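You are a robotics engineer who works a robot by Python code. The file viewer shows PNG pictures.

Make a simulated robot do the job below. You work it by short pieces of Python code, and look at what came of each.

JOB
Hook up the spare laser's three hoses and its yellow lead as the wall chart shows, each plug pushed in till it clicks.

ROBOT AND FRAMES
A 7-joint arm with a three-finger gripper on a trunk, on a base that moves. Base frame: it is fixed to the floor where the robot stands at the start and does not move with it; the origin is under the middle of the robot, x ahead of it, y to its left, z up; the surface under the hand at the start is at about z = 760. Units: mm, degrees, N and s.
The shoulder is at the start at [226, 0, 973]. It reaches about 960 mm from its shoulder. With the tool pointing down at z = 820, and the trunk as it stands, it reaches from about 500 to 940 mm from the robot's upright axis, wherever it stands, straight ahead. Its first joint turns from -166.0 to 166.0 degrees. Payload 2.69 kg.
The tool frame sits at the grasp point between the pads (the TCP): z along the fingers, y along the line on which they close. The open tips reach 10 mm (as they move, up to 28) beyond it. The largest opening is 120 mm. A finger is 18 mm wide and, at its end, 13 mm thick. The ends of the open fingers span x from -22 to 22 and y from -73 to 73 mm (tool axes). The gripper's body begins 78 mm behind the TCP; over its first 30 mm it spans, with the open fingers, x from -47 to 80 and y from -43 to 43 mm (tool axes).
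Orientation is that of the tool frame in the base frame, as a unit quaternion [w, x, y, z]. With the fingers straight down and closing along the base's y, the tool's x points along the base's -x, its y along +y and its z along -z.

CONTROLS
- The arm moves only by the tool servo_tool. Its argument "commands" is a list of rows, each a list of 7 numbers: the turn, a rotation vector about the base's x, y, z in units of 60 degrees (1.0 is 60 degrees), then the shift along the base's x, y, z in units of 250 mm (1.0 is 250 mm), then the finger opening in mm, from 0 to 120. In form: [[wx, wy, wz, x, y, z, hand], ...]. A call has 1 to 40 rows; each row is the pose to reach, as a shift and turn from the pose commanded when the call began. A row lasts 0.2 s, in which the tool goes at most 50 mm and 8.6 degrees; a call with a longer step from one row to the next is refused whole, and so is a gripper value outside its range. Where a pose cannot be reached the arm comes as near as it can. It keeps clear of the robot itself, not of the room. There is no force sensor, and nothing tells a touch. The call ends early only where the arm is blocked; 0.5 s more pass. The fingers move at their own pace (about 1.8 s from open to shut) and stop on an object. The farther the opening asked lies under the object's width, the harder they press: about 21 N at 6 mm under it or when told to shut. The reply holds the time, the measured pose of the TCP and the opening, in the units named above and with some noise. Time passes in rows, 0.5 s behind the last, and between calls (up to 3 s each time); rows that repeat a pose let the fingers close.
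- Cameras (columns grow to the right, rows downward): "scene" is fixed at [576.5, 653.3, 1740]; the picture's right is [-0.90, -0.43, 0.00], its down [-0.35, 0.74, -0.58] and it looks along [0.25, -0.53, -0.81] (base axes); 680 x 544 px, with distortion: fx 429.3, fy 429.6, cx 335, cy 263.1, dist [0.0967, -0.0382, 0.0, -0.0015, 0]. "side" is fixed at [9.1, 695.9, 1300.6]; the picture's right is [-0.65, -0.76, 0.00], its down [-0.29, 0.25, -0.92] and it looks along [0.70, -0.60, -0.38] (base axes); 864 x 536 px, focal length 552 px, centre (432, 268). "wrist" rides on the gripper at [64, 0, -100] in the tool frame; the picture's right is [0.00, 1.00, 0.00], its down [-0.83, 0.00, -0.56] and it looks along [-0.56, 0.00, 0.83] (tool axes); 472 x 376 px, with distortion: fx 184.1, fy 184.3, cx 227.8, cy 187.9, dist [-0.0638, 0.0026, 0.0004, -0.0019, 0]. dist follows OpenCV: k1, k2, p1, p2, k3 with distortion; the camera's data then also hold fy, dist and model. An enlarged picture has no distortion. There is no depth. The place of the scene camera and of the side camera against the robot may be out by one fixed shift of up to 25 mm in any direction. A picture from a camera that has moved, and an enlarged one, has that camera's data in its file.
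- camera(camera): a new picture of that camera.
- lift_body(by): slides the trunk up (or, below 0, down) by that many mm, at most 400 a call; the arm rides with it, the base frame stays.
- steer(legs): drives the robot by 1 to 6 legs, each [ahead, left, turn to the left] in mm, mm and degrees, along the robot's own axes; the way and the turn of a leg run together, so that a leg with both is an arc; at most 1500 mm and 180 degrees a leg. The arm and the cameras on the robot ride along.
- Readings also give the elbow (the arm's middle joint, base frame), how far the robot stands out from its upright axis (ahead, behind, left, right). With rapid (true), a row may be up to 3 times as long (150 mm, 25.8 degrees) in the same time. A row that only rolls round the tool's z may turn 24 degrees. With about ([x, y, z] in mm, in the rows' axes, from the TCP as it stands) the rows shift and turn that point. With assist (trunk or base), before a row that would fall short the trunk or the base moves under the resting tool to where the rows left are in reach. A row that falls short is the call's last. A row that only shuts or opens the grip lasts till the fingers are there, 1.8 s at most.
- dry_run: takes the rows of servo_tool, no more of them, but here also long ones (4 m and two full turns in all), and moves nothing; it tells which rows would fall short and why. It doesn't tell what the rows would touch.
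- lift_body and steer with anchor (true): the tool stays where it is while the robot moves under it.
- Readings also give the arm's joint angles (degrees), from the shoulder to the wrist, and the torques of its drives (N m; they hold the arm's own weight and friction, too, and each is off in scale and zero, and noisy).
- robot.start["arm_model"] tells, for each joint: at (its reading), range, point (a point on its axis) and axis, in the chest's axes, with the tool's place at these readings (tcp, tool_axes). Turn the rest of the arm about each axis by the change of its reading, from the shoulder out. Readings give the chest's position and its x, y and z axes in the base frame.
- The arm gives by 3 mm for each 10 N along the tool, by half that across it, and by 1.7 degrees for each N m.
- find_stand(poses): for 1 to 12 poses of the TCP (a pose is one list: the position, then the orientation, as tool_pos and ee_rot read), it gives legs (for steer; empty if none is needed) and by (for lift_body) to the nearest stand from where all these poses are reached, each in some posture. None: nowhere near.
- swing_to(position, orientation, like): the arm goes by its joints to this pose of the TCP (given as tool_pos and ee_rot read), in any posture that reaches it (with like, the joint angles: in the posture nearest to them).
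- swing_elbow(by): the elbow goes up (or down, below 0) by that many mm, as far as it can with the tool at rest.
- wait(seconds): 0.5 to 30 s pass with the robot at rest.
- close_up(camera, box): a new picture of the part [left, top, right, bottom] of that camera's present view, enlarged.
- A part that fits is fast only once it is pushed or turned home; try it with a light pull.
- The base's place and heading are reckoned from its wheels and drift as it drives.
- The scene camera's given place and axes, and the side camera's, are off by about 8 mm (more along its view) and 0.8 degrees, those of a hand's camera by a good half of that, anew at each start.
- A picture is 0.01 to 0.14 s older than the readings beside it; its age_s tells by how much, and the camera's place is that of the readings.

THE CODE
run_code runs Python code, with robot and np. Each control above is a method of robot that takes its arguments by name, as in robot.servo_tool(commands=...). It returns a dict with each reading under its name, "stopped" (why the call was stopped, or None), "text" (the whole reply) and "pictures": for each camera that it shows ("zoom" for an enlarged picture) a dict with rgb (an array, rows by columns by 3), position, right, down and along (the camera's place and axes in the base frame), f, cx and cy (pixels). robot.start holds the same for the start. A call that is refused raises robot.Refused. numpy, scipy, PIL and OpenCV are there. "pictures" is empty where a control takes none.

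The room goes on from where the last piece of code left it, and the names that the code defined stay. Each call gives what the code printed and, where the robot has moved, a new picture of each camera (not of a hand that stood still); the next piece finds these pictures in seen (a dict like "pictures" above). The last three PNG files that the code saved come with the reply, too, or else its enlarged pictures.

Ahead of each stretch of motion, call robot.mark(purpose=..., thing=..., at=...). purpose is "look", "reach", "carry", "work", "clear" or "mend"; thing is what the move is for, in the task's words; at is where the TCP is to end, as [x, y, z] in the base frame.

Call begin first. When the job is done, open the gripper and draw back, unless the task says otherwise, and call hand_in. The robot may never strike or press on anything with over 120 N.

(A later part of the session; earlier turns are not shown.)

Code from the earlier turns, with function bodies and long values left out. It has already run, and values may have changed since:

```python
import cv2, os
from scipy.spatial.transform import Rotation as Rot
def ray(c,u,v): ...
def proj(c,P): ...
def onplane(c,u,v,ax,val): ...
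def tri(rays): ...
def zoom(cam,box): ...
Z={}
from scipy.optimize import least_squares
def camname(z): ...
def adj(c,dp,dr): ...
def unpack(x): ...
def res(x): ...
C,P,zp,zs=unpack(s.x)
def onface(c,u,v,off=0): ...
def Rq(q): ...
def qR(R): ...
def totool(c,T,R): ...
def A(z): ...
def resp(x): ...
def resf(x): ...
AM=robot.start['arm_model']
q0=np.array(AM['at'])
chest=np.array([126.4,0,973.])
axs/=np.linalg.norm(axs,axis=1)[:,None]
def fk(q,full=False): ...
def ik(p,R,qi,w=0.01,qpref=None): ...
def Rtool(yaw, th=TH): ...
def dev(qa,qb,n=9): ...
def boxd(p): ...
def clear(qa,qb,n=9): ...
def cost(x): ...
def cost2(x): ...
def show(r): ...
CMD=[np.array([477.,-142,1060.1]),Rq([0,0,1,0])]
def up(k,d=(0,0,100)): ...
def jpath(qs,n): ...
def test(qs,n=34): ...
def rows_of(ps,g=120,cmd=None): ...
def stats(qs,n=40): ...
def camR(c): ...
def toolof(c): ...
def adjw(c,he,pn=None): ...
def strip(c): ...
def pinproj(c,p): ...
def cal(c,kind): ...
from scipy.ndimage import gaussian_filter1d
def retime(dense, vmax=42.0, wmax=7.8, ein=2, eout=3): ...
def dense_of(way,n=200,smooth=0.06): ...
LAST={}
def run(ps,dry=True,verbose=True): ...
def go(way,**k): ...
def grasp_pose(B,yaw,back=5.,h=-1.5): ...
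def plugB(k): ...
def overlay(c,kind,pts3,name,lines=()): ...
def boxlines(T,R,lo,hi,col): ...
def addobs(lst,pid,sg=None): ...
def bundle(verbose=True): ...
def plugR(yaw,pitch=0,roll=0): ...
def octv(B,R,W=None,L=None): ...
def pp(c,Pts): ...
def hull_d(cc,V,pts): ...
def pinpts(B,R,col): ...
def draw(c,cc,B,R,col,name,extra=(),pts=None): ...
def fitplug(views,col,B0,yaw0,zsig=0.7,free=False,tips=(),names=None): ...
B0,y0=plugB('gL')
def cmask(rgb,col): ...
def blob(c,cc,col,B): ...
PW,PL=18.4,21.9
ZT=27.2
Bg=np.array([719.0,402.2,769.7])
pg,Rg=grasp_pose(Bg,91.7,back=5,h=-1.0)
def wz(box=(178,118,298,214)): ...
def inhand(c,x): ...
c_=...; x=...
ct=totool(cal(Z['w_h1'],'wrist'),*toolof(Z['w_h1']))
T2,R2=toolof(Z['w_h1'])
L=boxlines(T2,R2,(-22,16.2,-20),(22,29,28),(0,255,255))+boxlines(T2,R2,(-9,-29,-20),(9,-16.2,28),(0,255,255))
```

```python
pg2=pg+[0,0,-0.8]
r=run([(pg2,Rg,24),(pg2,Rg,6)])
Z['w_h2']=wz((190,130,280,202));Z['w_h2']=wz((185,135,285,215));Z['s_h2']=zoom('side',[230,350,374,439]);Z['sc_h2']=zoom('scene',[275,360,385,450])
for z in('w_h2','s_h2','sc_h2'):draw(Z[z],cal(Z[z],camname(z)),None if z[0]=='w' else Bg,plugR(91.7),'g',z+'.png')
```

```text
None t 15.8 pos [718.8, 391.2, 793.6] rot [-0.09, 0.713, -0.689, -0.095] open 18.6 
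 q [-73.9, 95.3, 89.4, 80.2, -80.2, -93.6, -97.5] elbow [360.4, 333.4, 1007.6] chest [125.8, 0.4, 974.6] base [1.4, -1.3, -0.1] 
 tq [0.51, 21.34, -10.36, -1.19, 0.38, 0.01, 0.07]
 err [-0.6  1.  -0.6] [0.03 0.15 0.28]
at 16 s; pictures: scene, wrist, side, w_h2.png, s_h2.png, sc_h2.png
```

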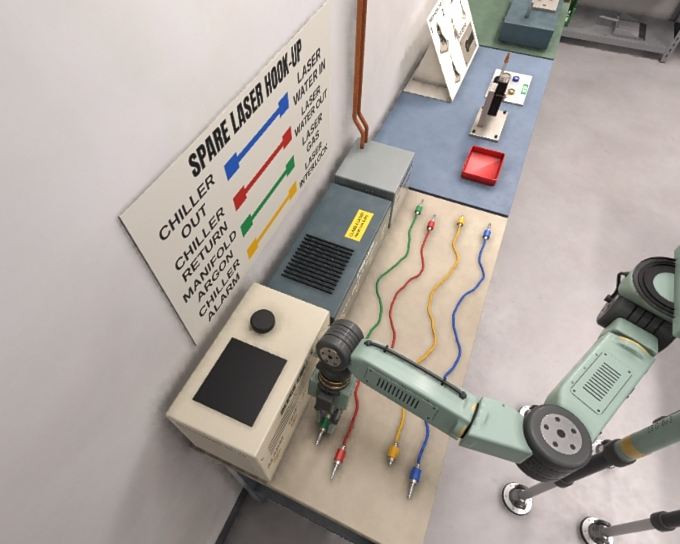

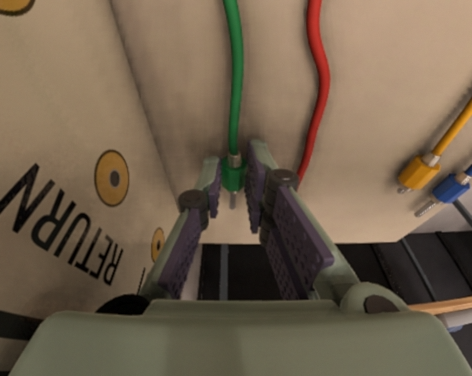

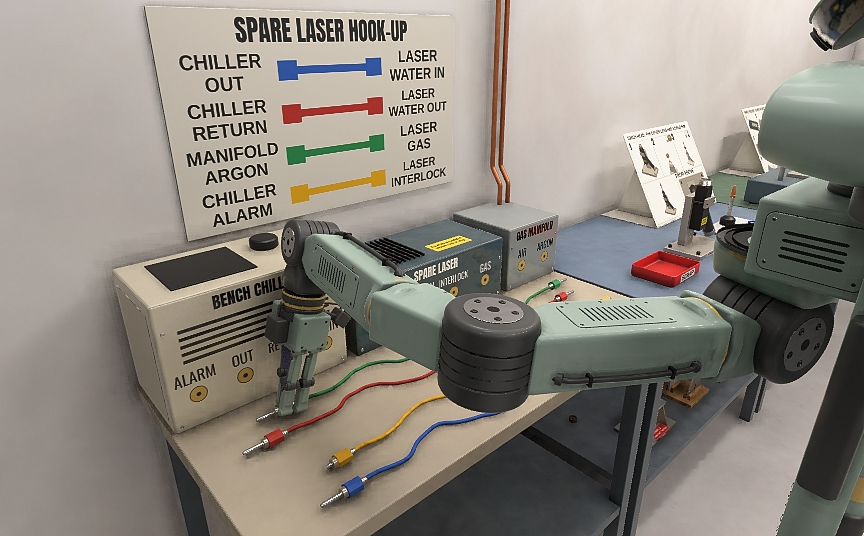

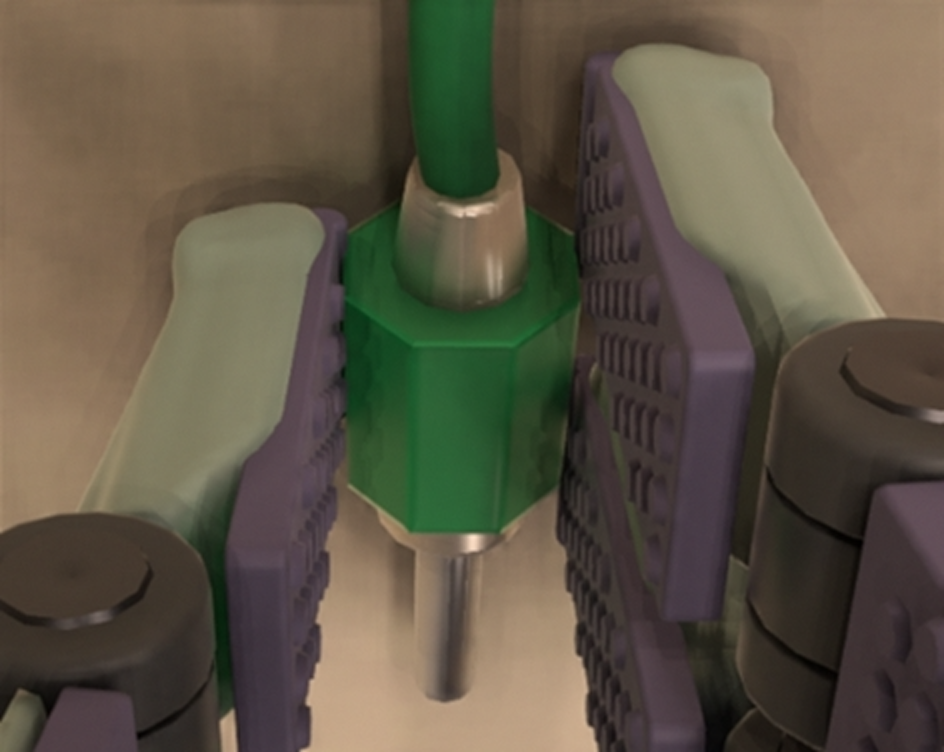

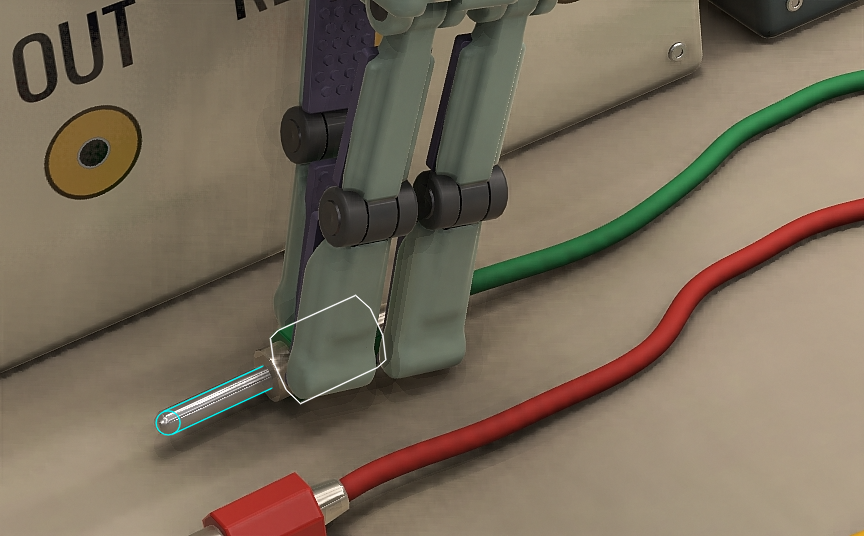

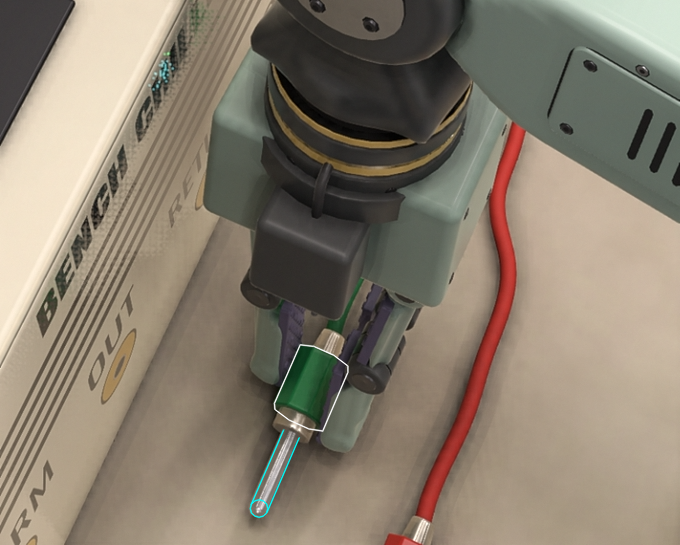

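```python
YAW=1.6;NV=np.array([np.cos(np.radians(YAW)),np.sin(np.radians(YAW)),0]);LV=np.array([-NV[1],NV[0],0])
def portpose(port,gap,col,back=5.3,h=-1.0):
    B=np.array(port)-NV*(17+(10 if col=='y' else 30)+gap)
    return grasp_pose(B,YAW,back,h)
pe,Re=portpose(P['GAS']+[0,0,-1],20,'g');print(pe)
robot.mark(purpose='carry',thing="green hose's plug to the laser's GAS port",at=portpose(P['GAS']+[0,0,-1],-30,'g')[0].round(0).tolist())
r=go([(pg2+[-3,-6,35],Rg,6),(np.array([685,300,895.]),Rtool(68),6),(np.array([668,60,895.]),Rtool(18),6),(pe+[-22,22,14],Rtool(3),6),(pe,Re,6)],vmax=38)
Z['w_i1']=wz((175,140,295,236));Z['s_i1']=zoom('side',[420,240,540,314]);Z['sc_i1']=zoom('scene',[350,205,460,293])
```

```text
[ 709.65 -109.27  839.68]
None t 19.9 pos [708.6, -109.2, 840.4] rot [0.129, -0.014, 0.992, 0.0] open 18.6 
 q [-44.2, 100.8, 82.4, 114.9, -88.9, -87.8, -73.3] elbow [499.4, 222.9, 1043.2] chest [127.1, 0.0, 973.5] base [1.4, -1.3, -0.1] 
 tq [-0.68, 15.12, -10.66, -1.63, 0.36, 0.25, 0.0]
 err [-1.   0.1  0.7] [-0.21  0.18 -0.01]
at 20 s; pictures: scene, wrist, side, 080_zoom.png, 081_zoom.png, 082_zoom.png
```

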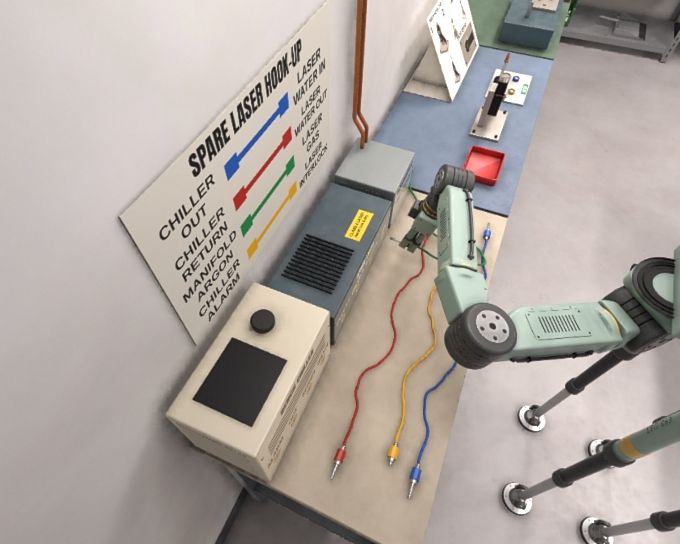

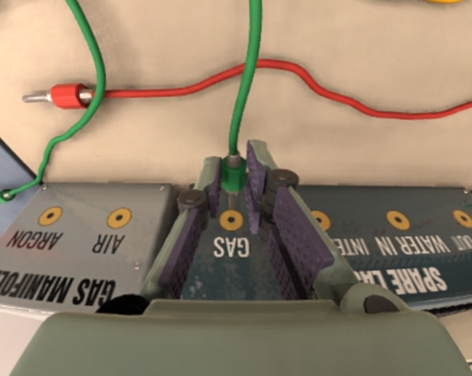

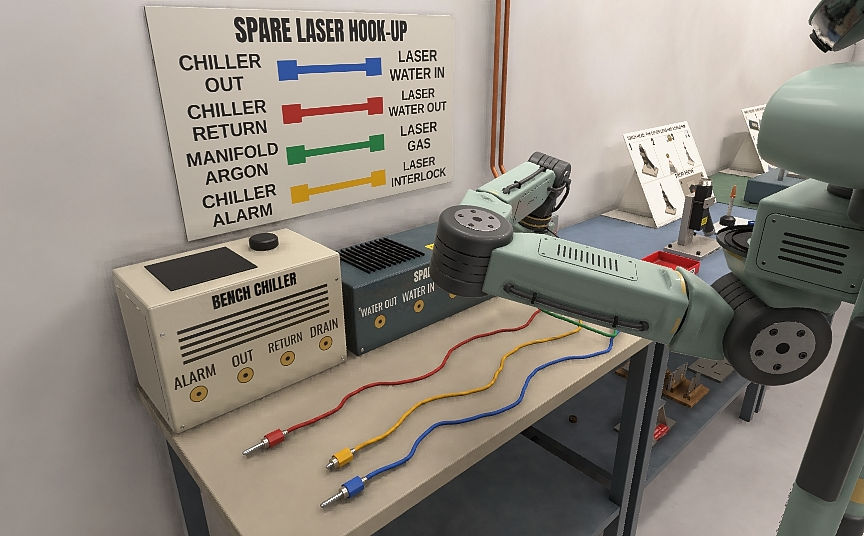

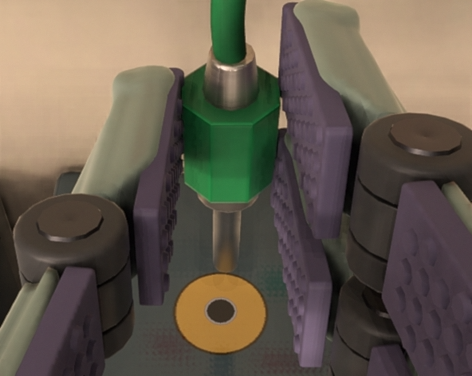

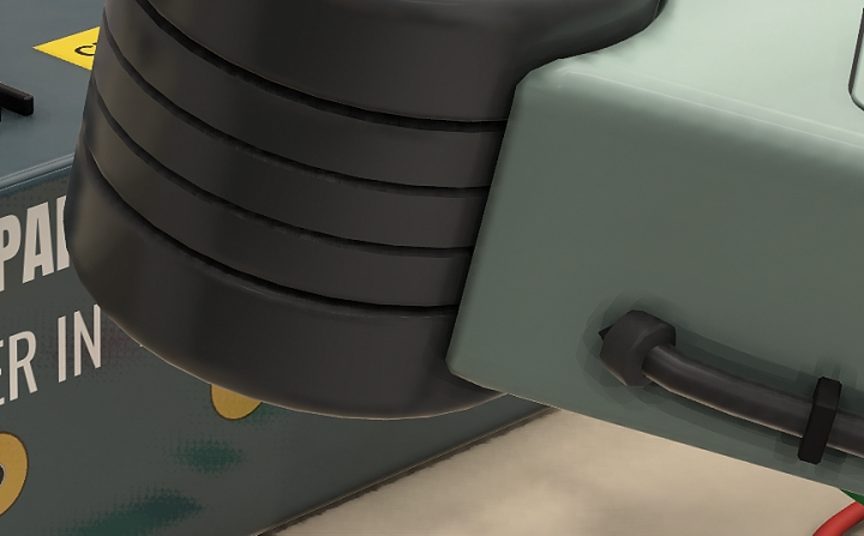

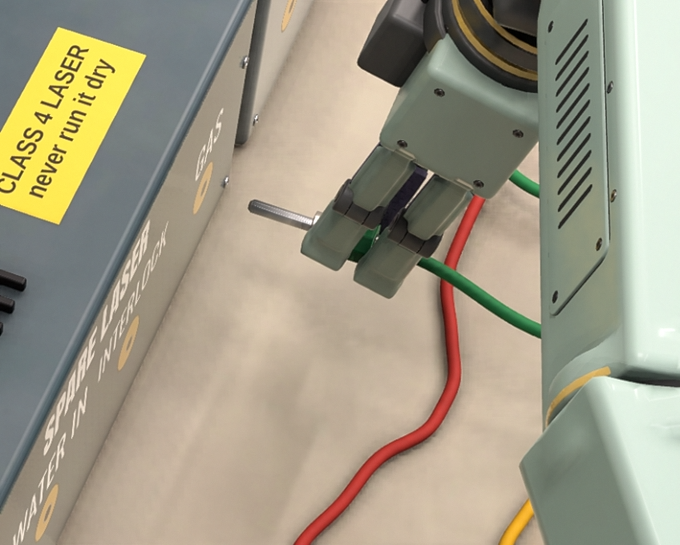

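```python
Z['sc_i2']=zoom('scene',[370,130,530,290]);Z['w_i2']=zoom('wrist',[0,110,150,260]);Z['s_i2']=zoom('side',[520,270,680,370])
```

```text
at 20 s; pictures: 084_zoom.png, 085_zoom.png, 086_zoom.png
```

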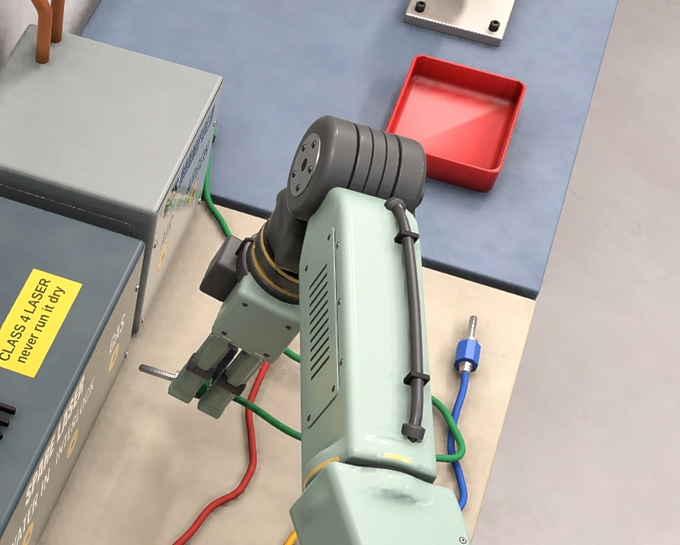

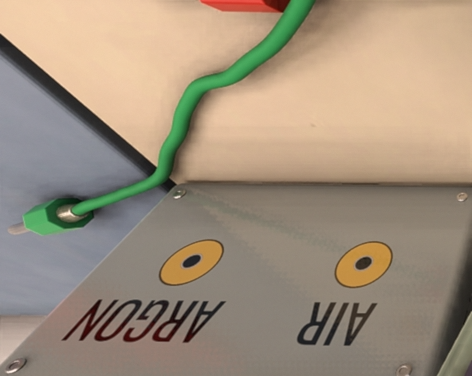

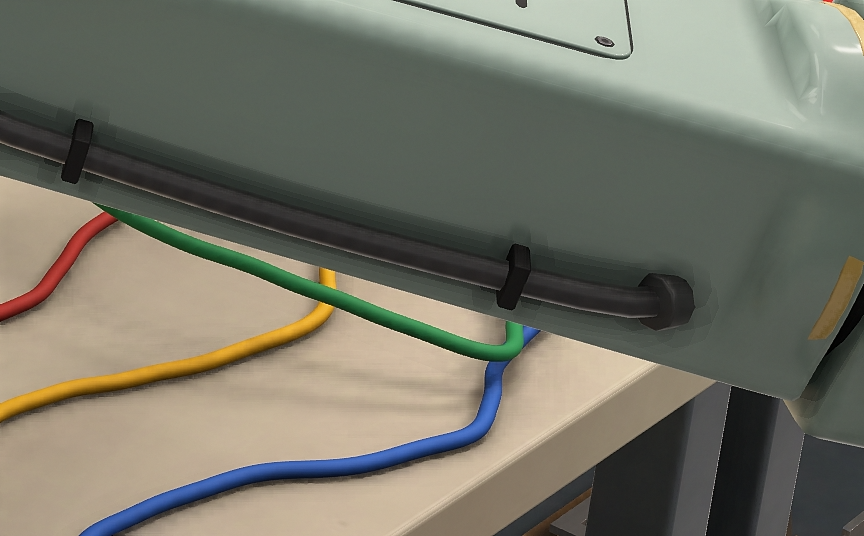

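```python
from scipy.ndimage import map_coordinates
UP=np.array([0,0,1.])
def ringpts(c,cc,Pc,rad,span=2.0,skip=None,inner=False):
    # edge of the brass, sought along radii round the expected circle
    f=c['rgb'].astype(float);sig=cv2.GaussianBlur(f[...,0]*1.0+f[...,1]*.3-f[...,2]*1.3,(0,0),.7);out=[]
    for a in np.radians(np.arange(0,360,5)):
        rs=np.linspace(rad-span,rad+span,61);u=pp(cc,Pc+np.outer(rs,np.cos(a)*LV+np.sin(a)*UP))
        v=map_coordinates(sig,[u[:,1],u[:,0]],order=1,mode='nearest');g=np.gradient(gaussian_filter1d(v,1.5))*(1 if inner else -1)
        i=int(np.argmax(g))
        if 1<i<59 and g[i]>1.0: out.append((u[i],g[i]))
    if not out:return np.zeros((0,2))
    med=np.median([o[1] for o in out]);return np.array([o[0] for o in out if o[1]>.5*med])
def ringres(cc,Pc,pts,rad):
    d=cc['along']+np.outer((pts[:,0]-cc['cx'])/cc['f'],cc['right'])+np.outer((pts[:,1]-cc['cy'])/cc.get('fy',cc['f']),cc['down'])
    X=cc['position']+d*(((Pc-cc['position'])@NV)/(d@NV))[:,None]
    return np.linalg.norm(X-Pc,axis=1)-rad
def ringshift(c,kind,Pc,rad=12.,inner=False,span=2.):
    cc=cal(c,kind);Q=Pc.copy();rr=rad
    for it in range(3):
        pts=ringpts(c,cc,Q,rr,span,inner=inner)
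        s=least_squares(lambda x:ringres(cc,Pc+x[0]*LV+x[1]*UP,pts,x[2]),[0,0,rad],loss='soft_l1',f_scale=.15)
        Q=Pc+s.x[0]*LV+s.x[1]*UP;rr=s.x[2]
    return s.x,len(pts),np.std(s.fun)
for z,n in [('s_ch1','ALARM'),('s_ch1','OUT'),('s_ch1','RETURN'),('s_las','WOUT'),('s_las','WIN'),('s_las','INTER'),('s_las','GAS'),('s_far','AIR'),('w_g2','RETURN'),('w_i1','GAS')]:
    print(z,n,ringshift(Z[z],camname(z),P[n],span=3),ringshift(Z[z],camname(z),P[n],3.8,True,1.5)[0])
Z['w_i3']=wz((186,148,286,238))
```

```text
s_ch1 ALARM (array([ 0.22,  0.19, 11.87]), 72, np.float64(0.05043150025112227)) [0.13 0.02 3.92]
s_ch1 OUT (array([ 0.3 ,  0.23, 11.91]), 72, np.float64(0.036374692731435974)) [0.26 0.08 4.38]
s_ch1 RETURN (array([ 0.02,  0.31, 11.91]), 72, np.float64(0.038270736177445856)) [-0.05  0.18  4.38]
s_las WOUT (array([ 0.31,  0.22, 12.47]), 72, np.float64(0.06117911288631974)) [ 0.09 -0.05  4.38]
s_las WIN (array([ 0.42,  0.25, 12.54]), 72, np.float64(0.058649224869356364)) [ 0.09 -0.03  4.4 ]
s_las INTER (array([ 0.43,  0.25, 12.55]), 72, np.float64(0.06901965465854211)) [ 0.08 -0.05  3.91]
s_las GAS (array([ 0.3 ,  0.15, 12.53]), 72, np.float64(0.07537531175934706)) [-0.11 -0.13  4.39]
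s_far AIR (array([ 0.68,  0.43, 12.4 ]), 72, np.float64(0.09306535959164097)) [0.05 0.14 4.39]
w_g2 RETURN (array([-0.56,  0.5 , 11.79]), 72, np.float64(0.07731564348372533)) [-0.18 -0.02  4.36]
w_i1 GAS (array([-1.61,  0.88, 12.36]), 72, np.float64(0.06575637962326124)) [-1.57  0.62  4.34]
at 20 s; pictures: 087_zoom.png
```

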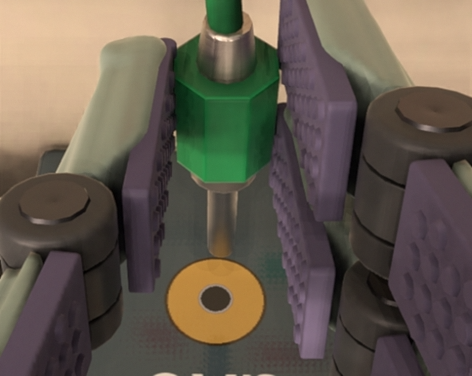

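```python
def circ(Pc,rad,col,n=36):
    a=np.linspace(0,2*np.pi,n+1);q=Pc+rad*(np.outer(np.cos(a),LV)+np.outer(np.sin(a),UP));return [(q[i],q[i+1],col) for i in range(n)]
def zoomat(cam,Pt,mm):
    cc=cal(seen[cam] if cam not in CUR else CUR[cam],cam);u=proj(cc,Pt)[0];H,W=cc['rgb'].shape[:2]
    w=mm*cc['f']/((Pt-cc['position'])@cc['along'])/2;h=w*H/W
    return zoom(cam,[int(max(0,u[0]-w)),int(max(0,u[1]-h)),int(min(W,u[0]+w)),int(min(H,u[1]+h))])
CUR={}
def fithand(c,col,b0=(5.3,0,-.2),sig=(.7,.5,.7),tip=None,psig=1.5):
    cc=cal(c,'wrist');T,R=toolof(c);M=R@Rtool(0).T;E=T+R[:,2]*ZT
    B0=E+M@np.array(b0);pts,ce,sc=blob(c,cc,col,B0)
    def pose(x):return E+M@x[:3],M@plugR(*x[3:6])
    def f(x):
        B,Rp=pose(x);r=list(hull_d(cc,octv(B,Rp),pts)/sc/np.sqrt(len(pts))*20)
        if tip is not None:r+=list((pp(cc,pinpts(B,Rp,col)-3*Rp[:,0])[0]-tip)/sc*6)
        return np.r_[r,(x[:3]-b0)/sig,x[3]/3,x[4]/psig,x[5]/2]
    s=least_squares(f,np.r_[b0,0,0,0],loss='soft_l1',f_scale=.3);return s.x,*pose(s.x),pts
x,B,Rp,pts=fithand(Z['w_h2'],'g');print(x)
draw(Z['w_h2'],cal(Z['w_h2'],'wrist'),B,Rp,'g','o1.png',pts=pts[::4])
x,B,Rp,pts=fithand(Z['w_i3'],'g');print(x,B,Rp[:,0])
sh=ringshift(Z['w_i3'],'wrist',P['GAS']-1.6*LV,4.3,True,1.)[0];Pc=P['GAS']+(sh[0]-1.6)*LV+sh[1]*UP;print(Pc,toolof(Z['w_i3'])[0],CMD[0])
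draw(Z['w_i3'],cal(Z['w_i3'],'wrist'),B,Rp,'g','o2.png',extra=circ(Pc,4.35,(255,0,0)),pts=pts[::4])
Z['sc_i3']=zoomat('scene',P['GAS']-NV*22,110)
draw(Z['sc_i3'],cal(Z['sc_i3'],'scene'),B,Rp,'g','o3.png',extra=circ(Pc,12.5,(255,0,0)))
```

```text
[ 4.55 -0.02  1.39  0.06 -2.46  0.17]
[ 4.76 -0.09  1.52 -0.32 -1.44 -0.1 ] [ 721.52 -109.65  816.08] [ 1.    0.02 -0.02]
[ 789.   -108.62  816.06] [ 709.68 -109.69  840.81] [ 709.65 -109.27  839.68]
at 20 s; pictures: o1.png, o2.png, o3.png
```

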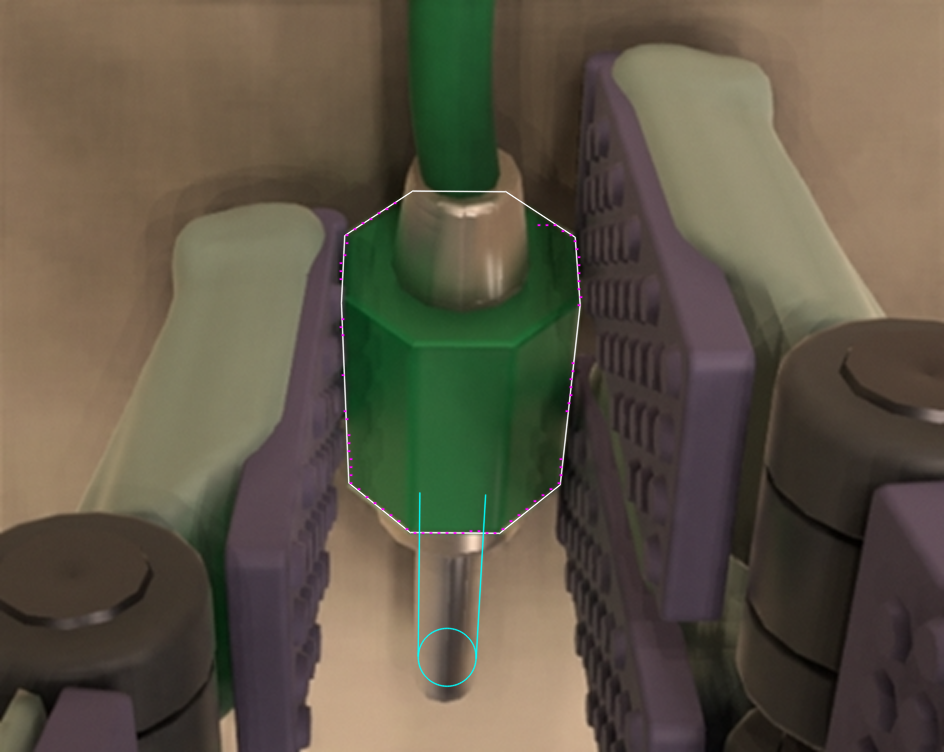

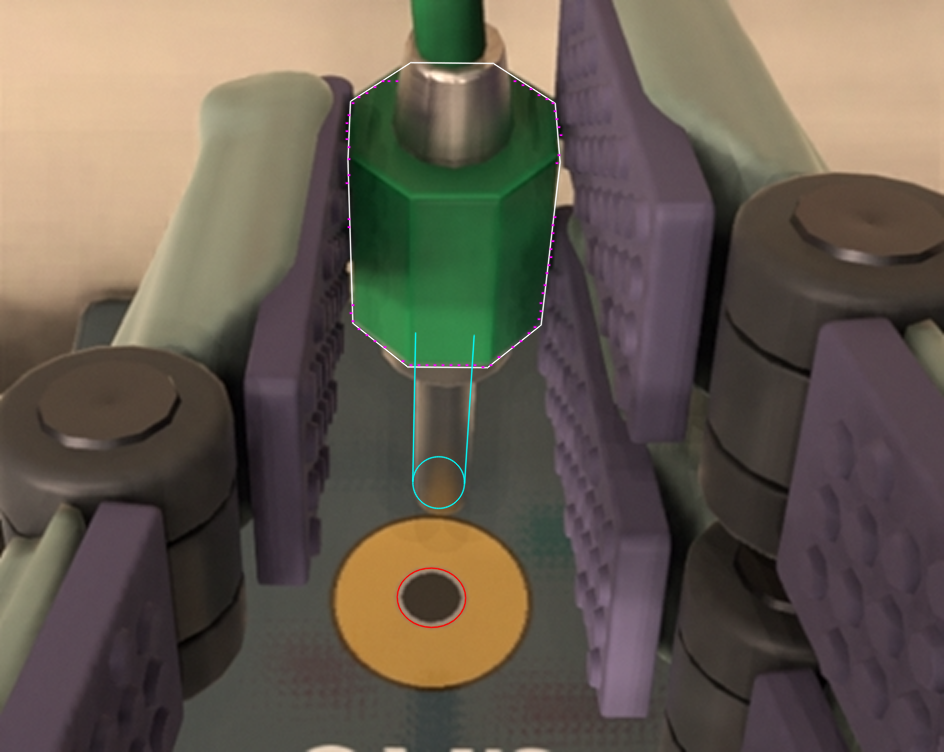

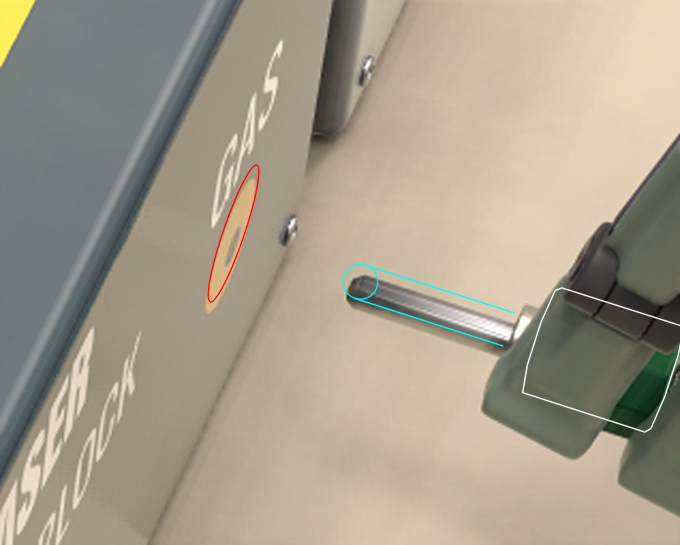

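```python
def U2(u,v): return np.array([(u+.5)/2-.5,(v+.5)/2-.5])
x1,B,Rp,pts=fithand(Z['w_h2'],'g',tip=U2(446,672));print(x1)
x2,B,Rp,pts=fithand(Z['w_i3'],'g',tip=U2(438,490));print(x2,B,Rp[:,0])
def rel(views,col,B,Rp,Pc,wsig=(1.5,1.5,1.)):
    # views: (picture, kind, tip pixel, hole pixel). Gives tip minus port along (in, left, up).
    t0=pinpts(B,Rp,col)-3*Rp[:,0];cs=[cal(c,k) for c,k,_,_ in views]
    def f(x):
        t=t0+x[:3];p=Pc+x[3:6];r=[]
        for i,(cc,(c,k,ut,up_)) in enumerate(zip(cs,views)):
            sc=cc['f']/((t-cc['position'])@cc['along']);o=np.zeros(3) if k=='wrist' else x[6+3*i:9+3*i]
            sg=.15 if k=='wrist' else .3
            if ut is not None:r+=list((pp(cc,t+o)[0]-ut)/sc/sg)
            r+=list((pp(cc,p+o)[0]-up_)/sc/sg)
        return np.r_[r,x[:3]/1.0,x[3:6]/1.5,x[6:]/3]
    s=least_squares(f,np.zeros(6+3*len(views)));x=s.x;d=t0+x[:3]+3*Rp[:,0]-Pc-x[3:6]
    return np.array([d@NV,d@LV,d[2]]),x[:6],s.cost
hole=pp(cal(Z['w_i3'],'wrist'),Pc)[0]
d=pinpts(B,Rp,'g')-Pc;print('wrist only',d@NV,d@LV,d[2])
print(rel([(Z['w_i3'],'wrist',U2(438,490),hole),(Z['sc_i3'],'scene',(362,292),(233,246))],'g',B,Rp,Pc))
```

```text
[ 5.04  0.01  0.82 -0.07  0.17  0.18]
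[ 5.07 -0.08  1.19 -0.36  0.12 -0.03] [ 721.83 -109.64  815.74] [1.   0.02 0.  ]
wrist only -20.228901322202663 0.49558796047545717 -0.15397766885837427
(array([-20.77,   0.53,   0.16]), array([-0.12,  0.01,  0.09,  0.41, -0.  , -0.22]), np.float64(0.6048081715920256))
at 20 s; pictures: none, as the robot has not moved
```

```python
robot.mark(purpose='work',thing="push the green plug into the laser's GAS port",at=(pe+NV*51).round(0).tolist())
p1=pe-0.5*LV
r=run([(p1+NV*s_,Re,6) for s_ in (4,10,16,21,26,31,35)])
def look(name,port,col,side=False,scene=True):
    Z['w_'+name]=wz((186,148,286,228))
    draw(Z['w_'+name],cal(Z['w_'+name],'wrist'),None,None,col,'o1.png')
    if scene: Z['sc_'+name]=zoomat('scene',port-NV*22,110);draw(Z['sc_'+name],None,None,None,col,'o2.png')
    if side: Z['s_'+name]=zoomat('side',port-NV*22,150);draw(Z['s_'+name],None,None,None,col,'o3.png')
look('j1',P['GAS'],'g')
print(fithand(Z['w_j1'],'g')[0])
```

```text
None t 21.9 pos [742.0, -107.9, 839.3] rot [0.129, -0.013, 0.992, 0.001] open 18.6 
 q [-41.5, 100.0, 83.3, 108.3, -87.7, -87.8, -69.1] elbow [512.8, 210.8, 1041.7] chest [126.6, 0.0, 973.6] base [1.3, -1.3, -0.1] 
 tq [0.02, 16.74, -10.97, -3.68, 1.58, 0.9, 0.01]
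 err [-2.6  0.9 -0.4] [-0.08  0.18 -0.11]
[ 4.49 -0.08  1.73 -0.63 -1.06 -0.45]
at 22 s; pictures: scene, wrist, side, o1.png, o2.png
```

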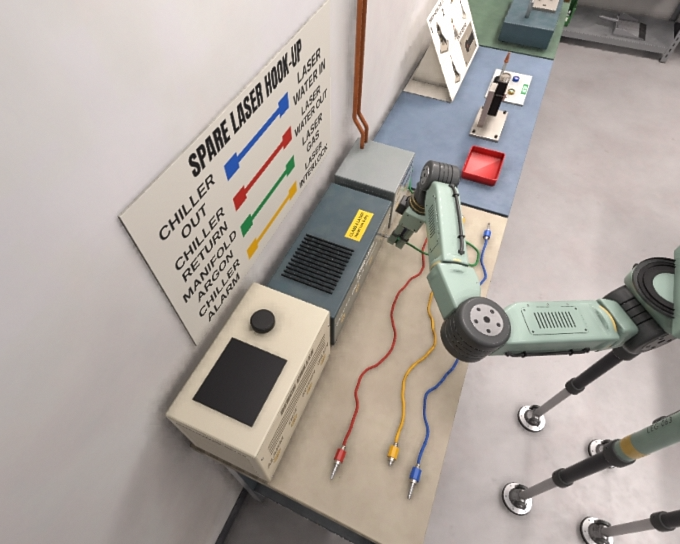

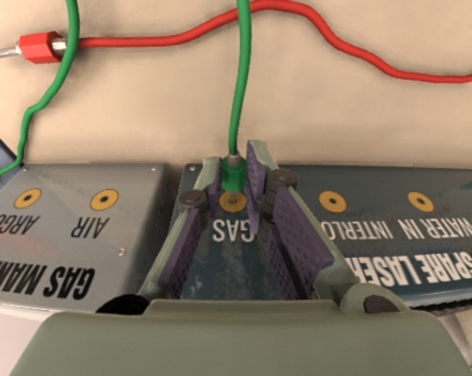

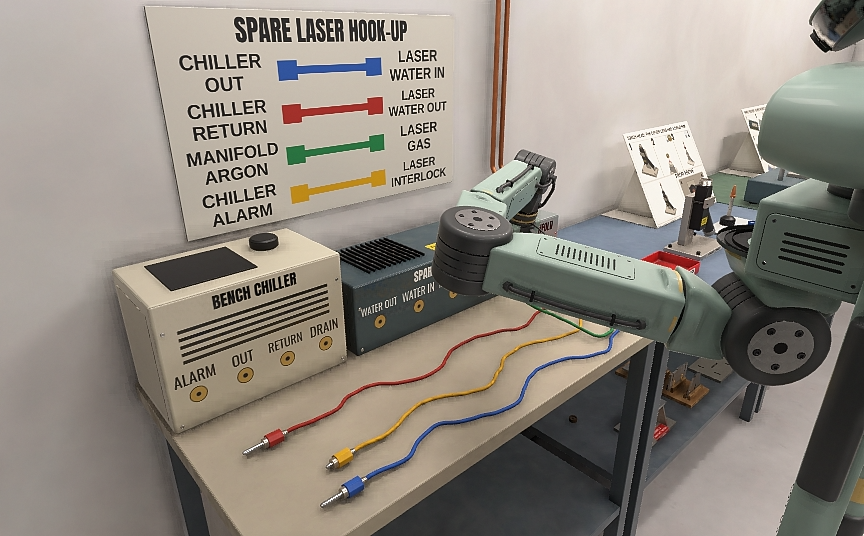

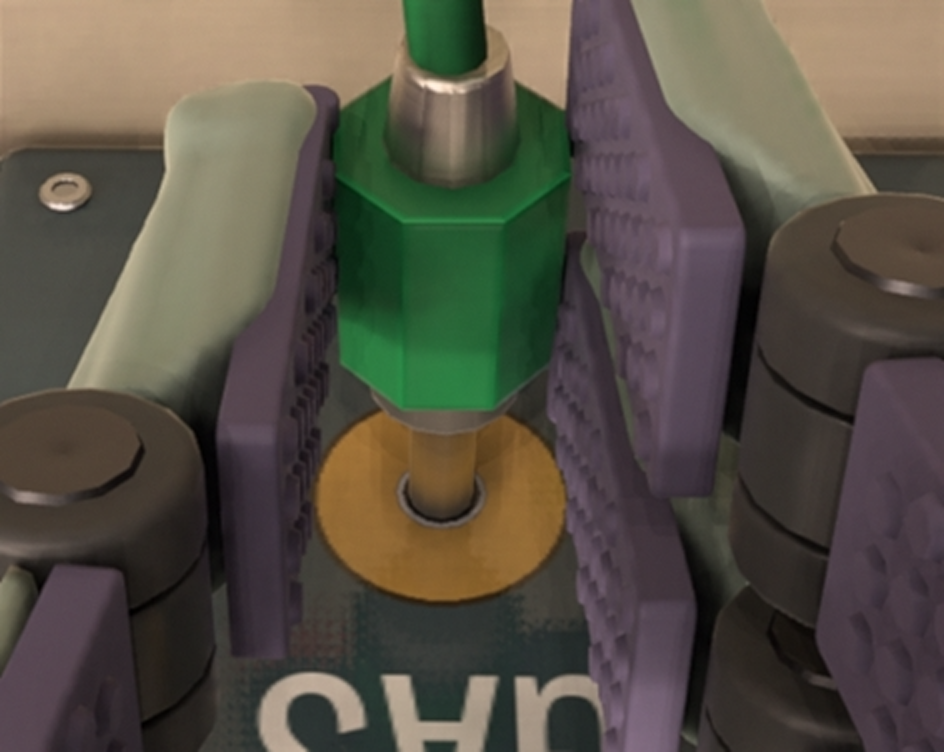

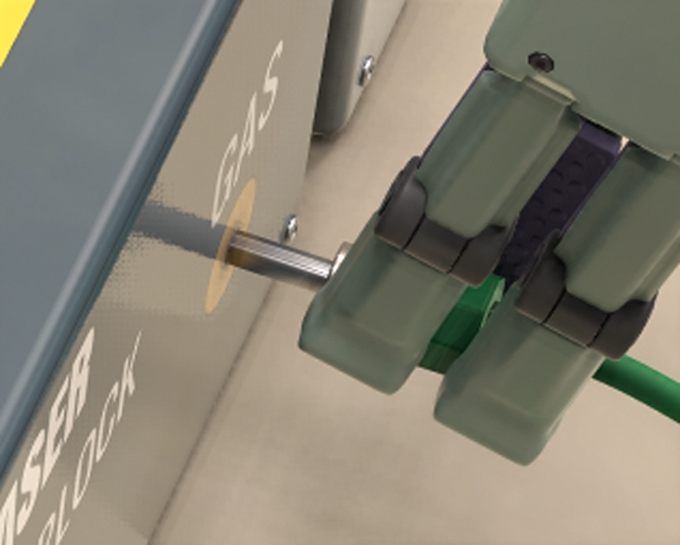

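```python
r=run([(p1+NV*s_,Re,6) for s_ in (40,45,49,52,54,55)])
look('j2',P['GAS'],'g')
print(fithand(Z['w_j2'],'g')[0])
```

```text
None t 23.2 pos [759.5, -108.3, 839.8] rot [0.126, -0.014, 0.992, 0.003] open 18.6 
 q [-40.0, 100.0, 84.1, 104.4, -87.9, -87.5, -66.6] elbow [518.0, 201.4, 1042.0] chest [126.2, 1.3, 974.8] base [1.4, -1.3, -0.1] 
 tq [-0.09, 18.27, -11.84, -5.19, 2.84, 1.9, 0.08]
 err [-5.1 -0.1  0.1] [0.12 0.52 0.04]
[ 4.51 -0.04  1.58 -0.36 -2.11 -0.3 ]
at 23 s; pictures: scene, wrist, side, o1.png, o2.png
```

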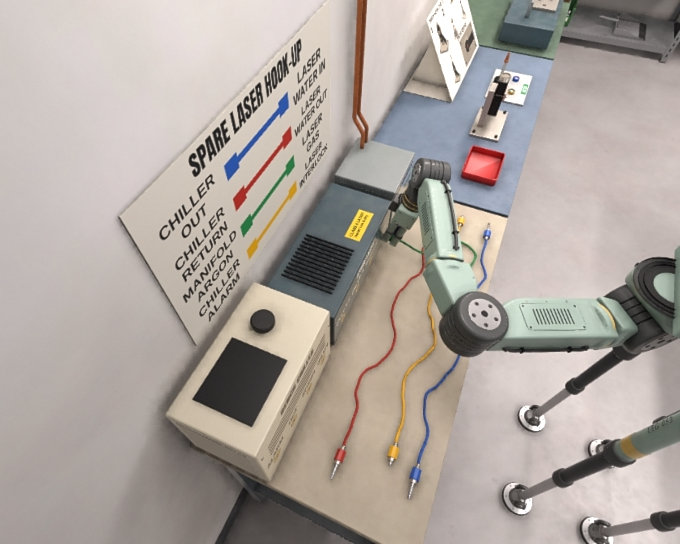

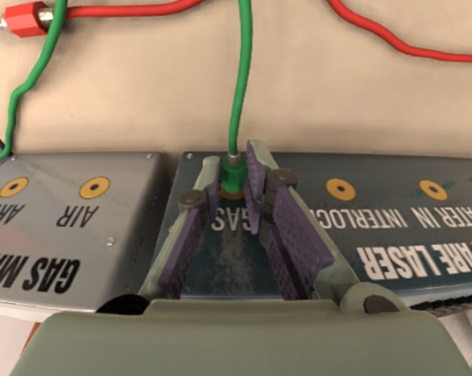

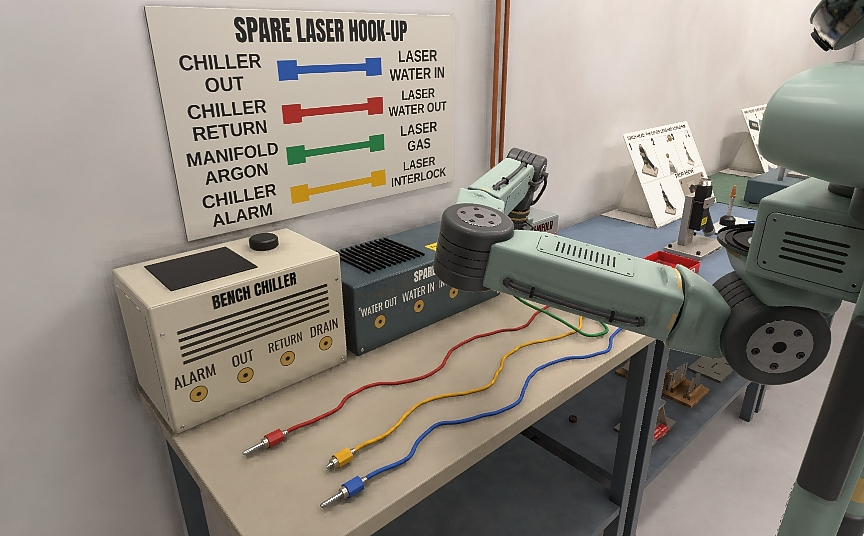

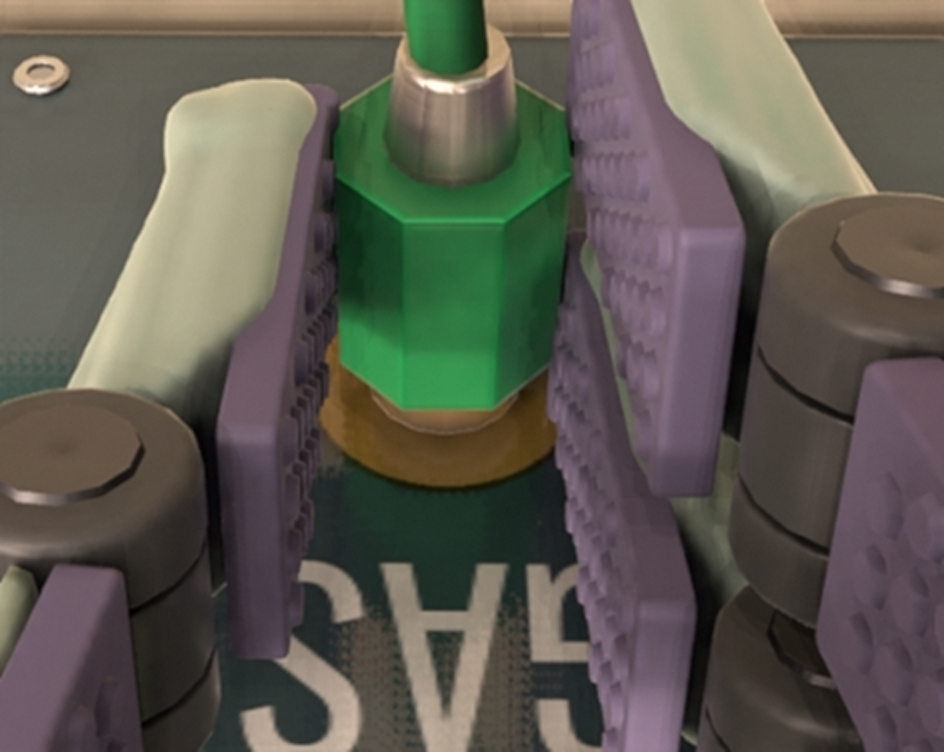

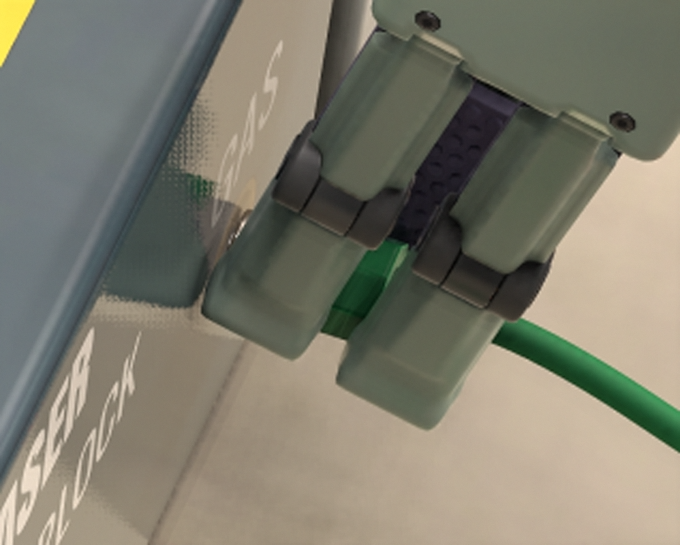

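```python
def gapof(c,col,hand,port_rad=12.5,g0=0.):
    # gap between collar and panel, with the port taken to lie on the plug's axis
    cc=cal(c,'wrist');T,R=toolof(c);M=R@Rtool(0).T;E=T+R[:,2]*ZT;B=E+M@hand[:3];a=(M@plugR(*hand[3:6]))[:,0];g=g0
    for it in range(3):
        Pc=B+a*(PL/2+6+g);pts=ringpts(c,cc,Pc,port_rad,2.0);u=pp(cc,Pc+UP*8.5)[0];pts=pts[pts[:,1]>u[1]]
        s=least_squares(lambda x:ringres(cc,B+a*(PL/2+6+x[0])+.25*UP+x[1]*LV,pts,port_rad),[g,0],loss='soft_l1',f_scale=.1);g=s.x[0]
    return s.x,len(pts)
print(gapof(Z['w_i3'],'g',x2,g0=50),gapof(Z['w_j1'],'g',x2,g0=17),gapof(Z['w_j2'],'g',x2))
def force(r,ref):
    # force on the tool along the port's axis from the torque change of the wrist joints
    q=np.array(r['joint angles']);d=np.array(r['joint torques'])-np.array(ref['joint torques']);J=[]
    for i in range(7):
        e=np.zeros(7);e[i]=.1;a=fk(q+e);b=fk(q-e);J.append(((a[0]+a[1][:,2]*ZT)-(b[0]+b[1][:,2]*ZT))/np.radians(.2)/1000)
    J=np.array(J)[4:6];F=np.linalg.lstsq(np.stack([J@NV,J@LV],1),d[4:6],rcond=None)[0];return F
REF={'joint torques':[-0.68,15.12,-10.66,-1.63,0.36,0.25,0.0]}
print(force(LAST['r'],REF))
```

```text
(array([50.18, -0.35]), 19) (array([17.01,  0.39]), 19) (array([-0.3 ,  0.28]), 19)
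Traceback (most recent call last):
  File "code43", line 17, in <module>
    print(force(LAST['r'],REF))
          ~~~~~^^^^^^^^^^^^^^^
  File "code43", line 14, in force
    e=np.zeros(7);e[i]=.1;a=fk(q+e);b=fk(q-e);J.append(((a[0]+a[1][:,2]*ZT)-(b[0]+b[1][:,2]*ZT))/np.radians(.2)/1000)
                            ~~^^^^^
  File "code12", line 16, in fk
    J.append(R@pts[i]+t+chest)
             ~^~~~~~~
ValueError: matmul: Input operand 1 has a mismatch in its core dimension 0, with gufunc signature (n?,k),(k,m?)->(n?,m?) (size 2 is different from 3)
at 23 s; pictures: none, as the robot has not moved
```

```python
AP=np.array(AM['point'])
def fk(q,full=False):
    R=np.eye(3);t=np.zeros(3);J=[]
    for i in range(7):
        J.append(R@AP[i]+t+chest)
        Ri=Rot.from_rotvec(axs[i]*np.radians(q[i]-q0[i])).as_matrix()
        t=t+R@(AP[i]-Ri@AP[i]);R=R@Ri
    p=R@np.array(AM['tcp'])+t+chest;Rt=R@np.array(AM['tool_axes']).T
    return (p,Rt,J) if full else (p,Rt)
print('push',force(LAST['r'],REF))
r=run([(p1+NV*s_,Re,6) for s_ in (51,48,46)])
look('j3',P['GAS'],'g')
xh=fithand(Z['w_j3'],'g')[0];print(xh,gapof(Z['w_j3'],'g',x2),force(r,REF))
```

```text
push [11.53 -2.04]
None t 24.0 pos [760.3, -108.1, 837.7] rot [0.136, -0.013, 0.991, 0.001] open 18.6 
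 q [-40.8, 99.9, 83.9, 105.9, -86.8, -86.9, -67.5] elbow [515.5, 206.6, 1037.5] chest [127.1, 0.2, 973.5] base [1.7, -1.3, -0.1] 
 tq [0.04, 15.58, -10.73, 1.32, -1.81, -1.29, -0.14]
 err [ 4.7  0.4 -2. ] [-0.07 -0.63 -0.11]
[ 4.59 -0.06  1.53 -0.44 -2.16 -0.24] (array([0.  , 0.22]), 19) [-10.27   2.26]
at 24 s; pictures: scene, wrist, side, o1.png, o2.png
```

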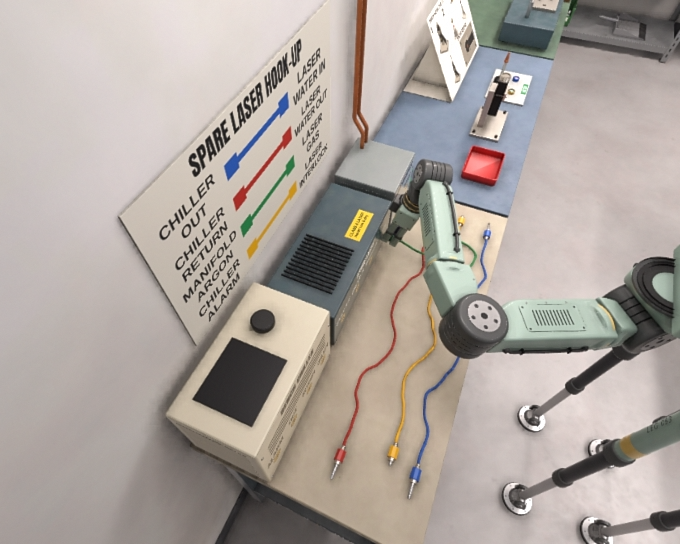

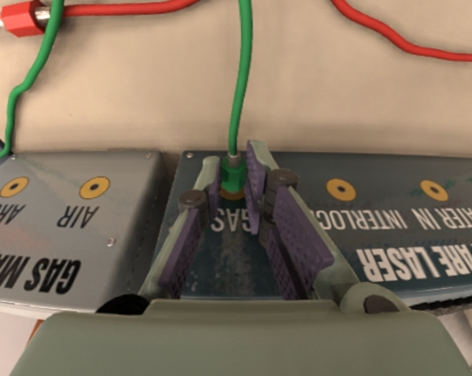

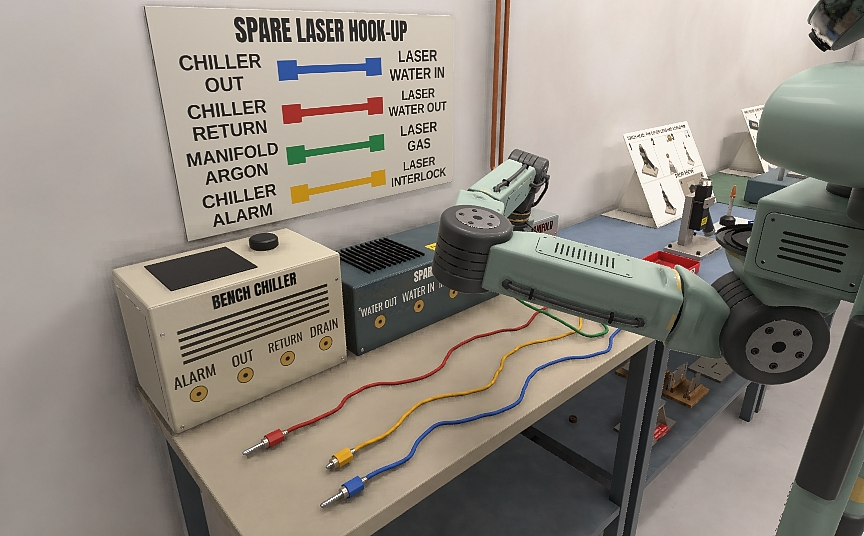

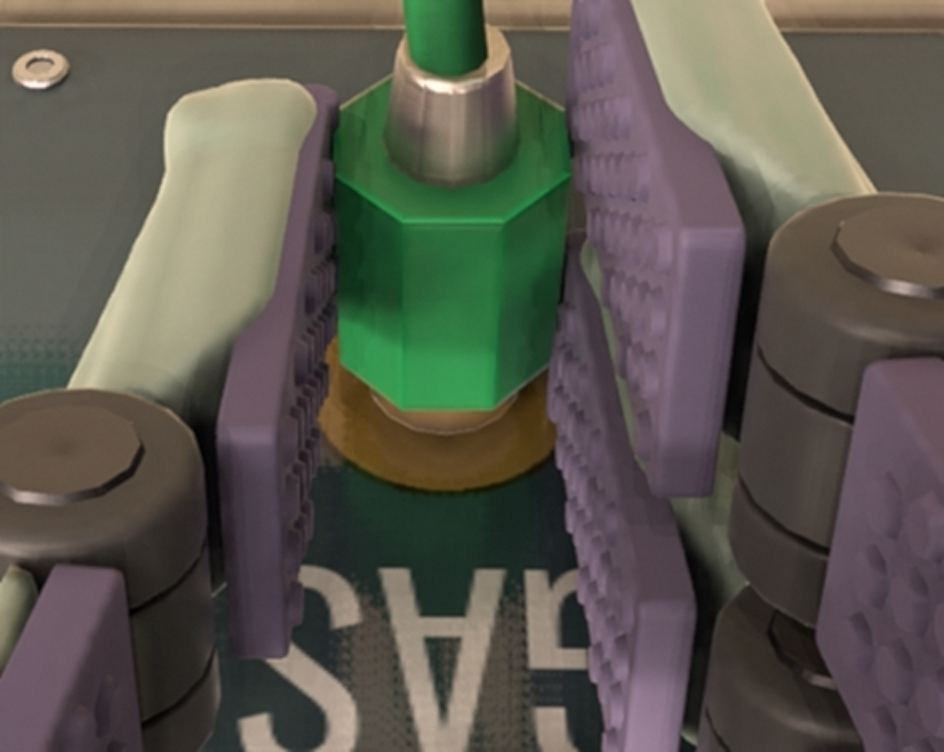

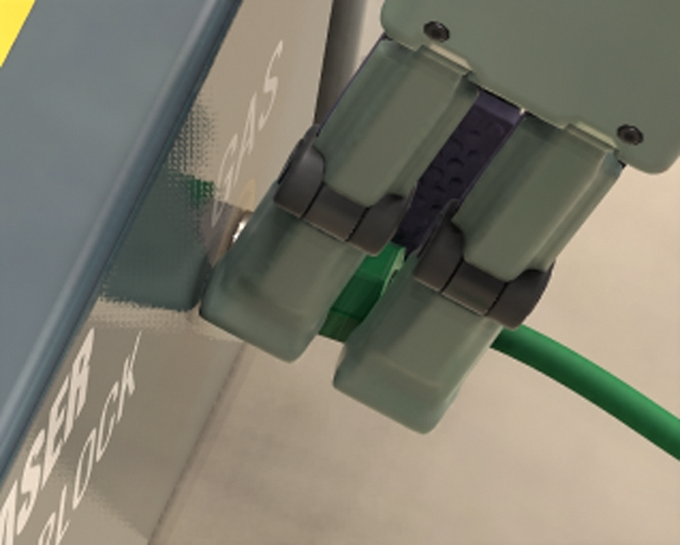

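```python
cc=cal(Z['w_i2'],'wrist')
for nm,uv in dict(tip=(14,229),body=(55,217),joint=(78,209)).items():print(nm,onplane(cc,*uv,2,769.3))
print('corner',onplane(cc,175,183,2,760.3))
for uv in [(150,183),(175,140),(195,90),(240,68),(280,35),(300,5)]:print(uv,onplane(cc,*uv,2,764),onplane(cc,*uv,2,785))
Z['w_k1']=zoom('wrist',[0,0,236,188]);Z['sc_k1']=zoom('scene',[380,170,520,282]);Z['s_k1']=zoom('side',[490,260,650,359])
```

```text
tip [ 841.44 -493.41  769.3 ]
body [ 827.05 -453.15  769.3 ]
joint [ 818.21 -430.76  769.3 ]
corner [ 802.12 -367.04  760.3 ]
(150, 183) [ 798.54 -375.87  764.  ] [ 774.41 -340.41  785.  ]
(175, 140) [ 764.46 -335.41  764.  ] [ 744.97 -305.46  785.  ]
(195, 90) [ 733.26 -302.39  764.  ] [ 718.01 -276.92  785.  ]
(240, 68) [ 721.05 -274.14  764.  ] [ 707.46 -252.51  785.  ]
(280, 35) [ 705.2  -247.79  764.  ] [ 693.76 -229.75  785.  ]
(300, 5) [ 692.73 -233.02  764.  ] [ 682.99 -216.98  785.  ]
at 24 s; pictures: 104_zoom.png, 105_zoom.png, 106_zoom.png
```

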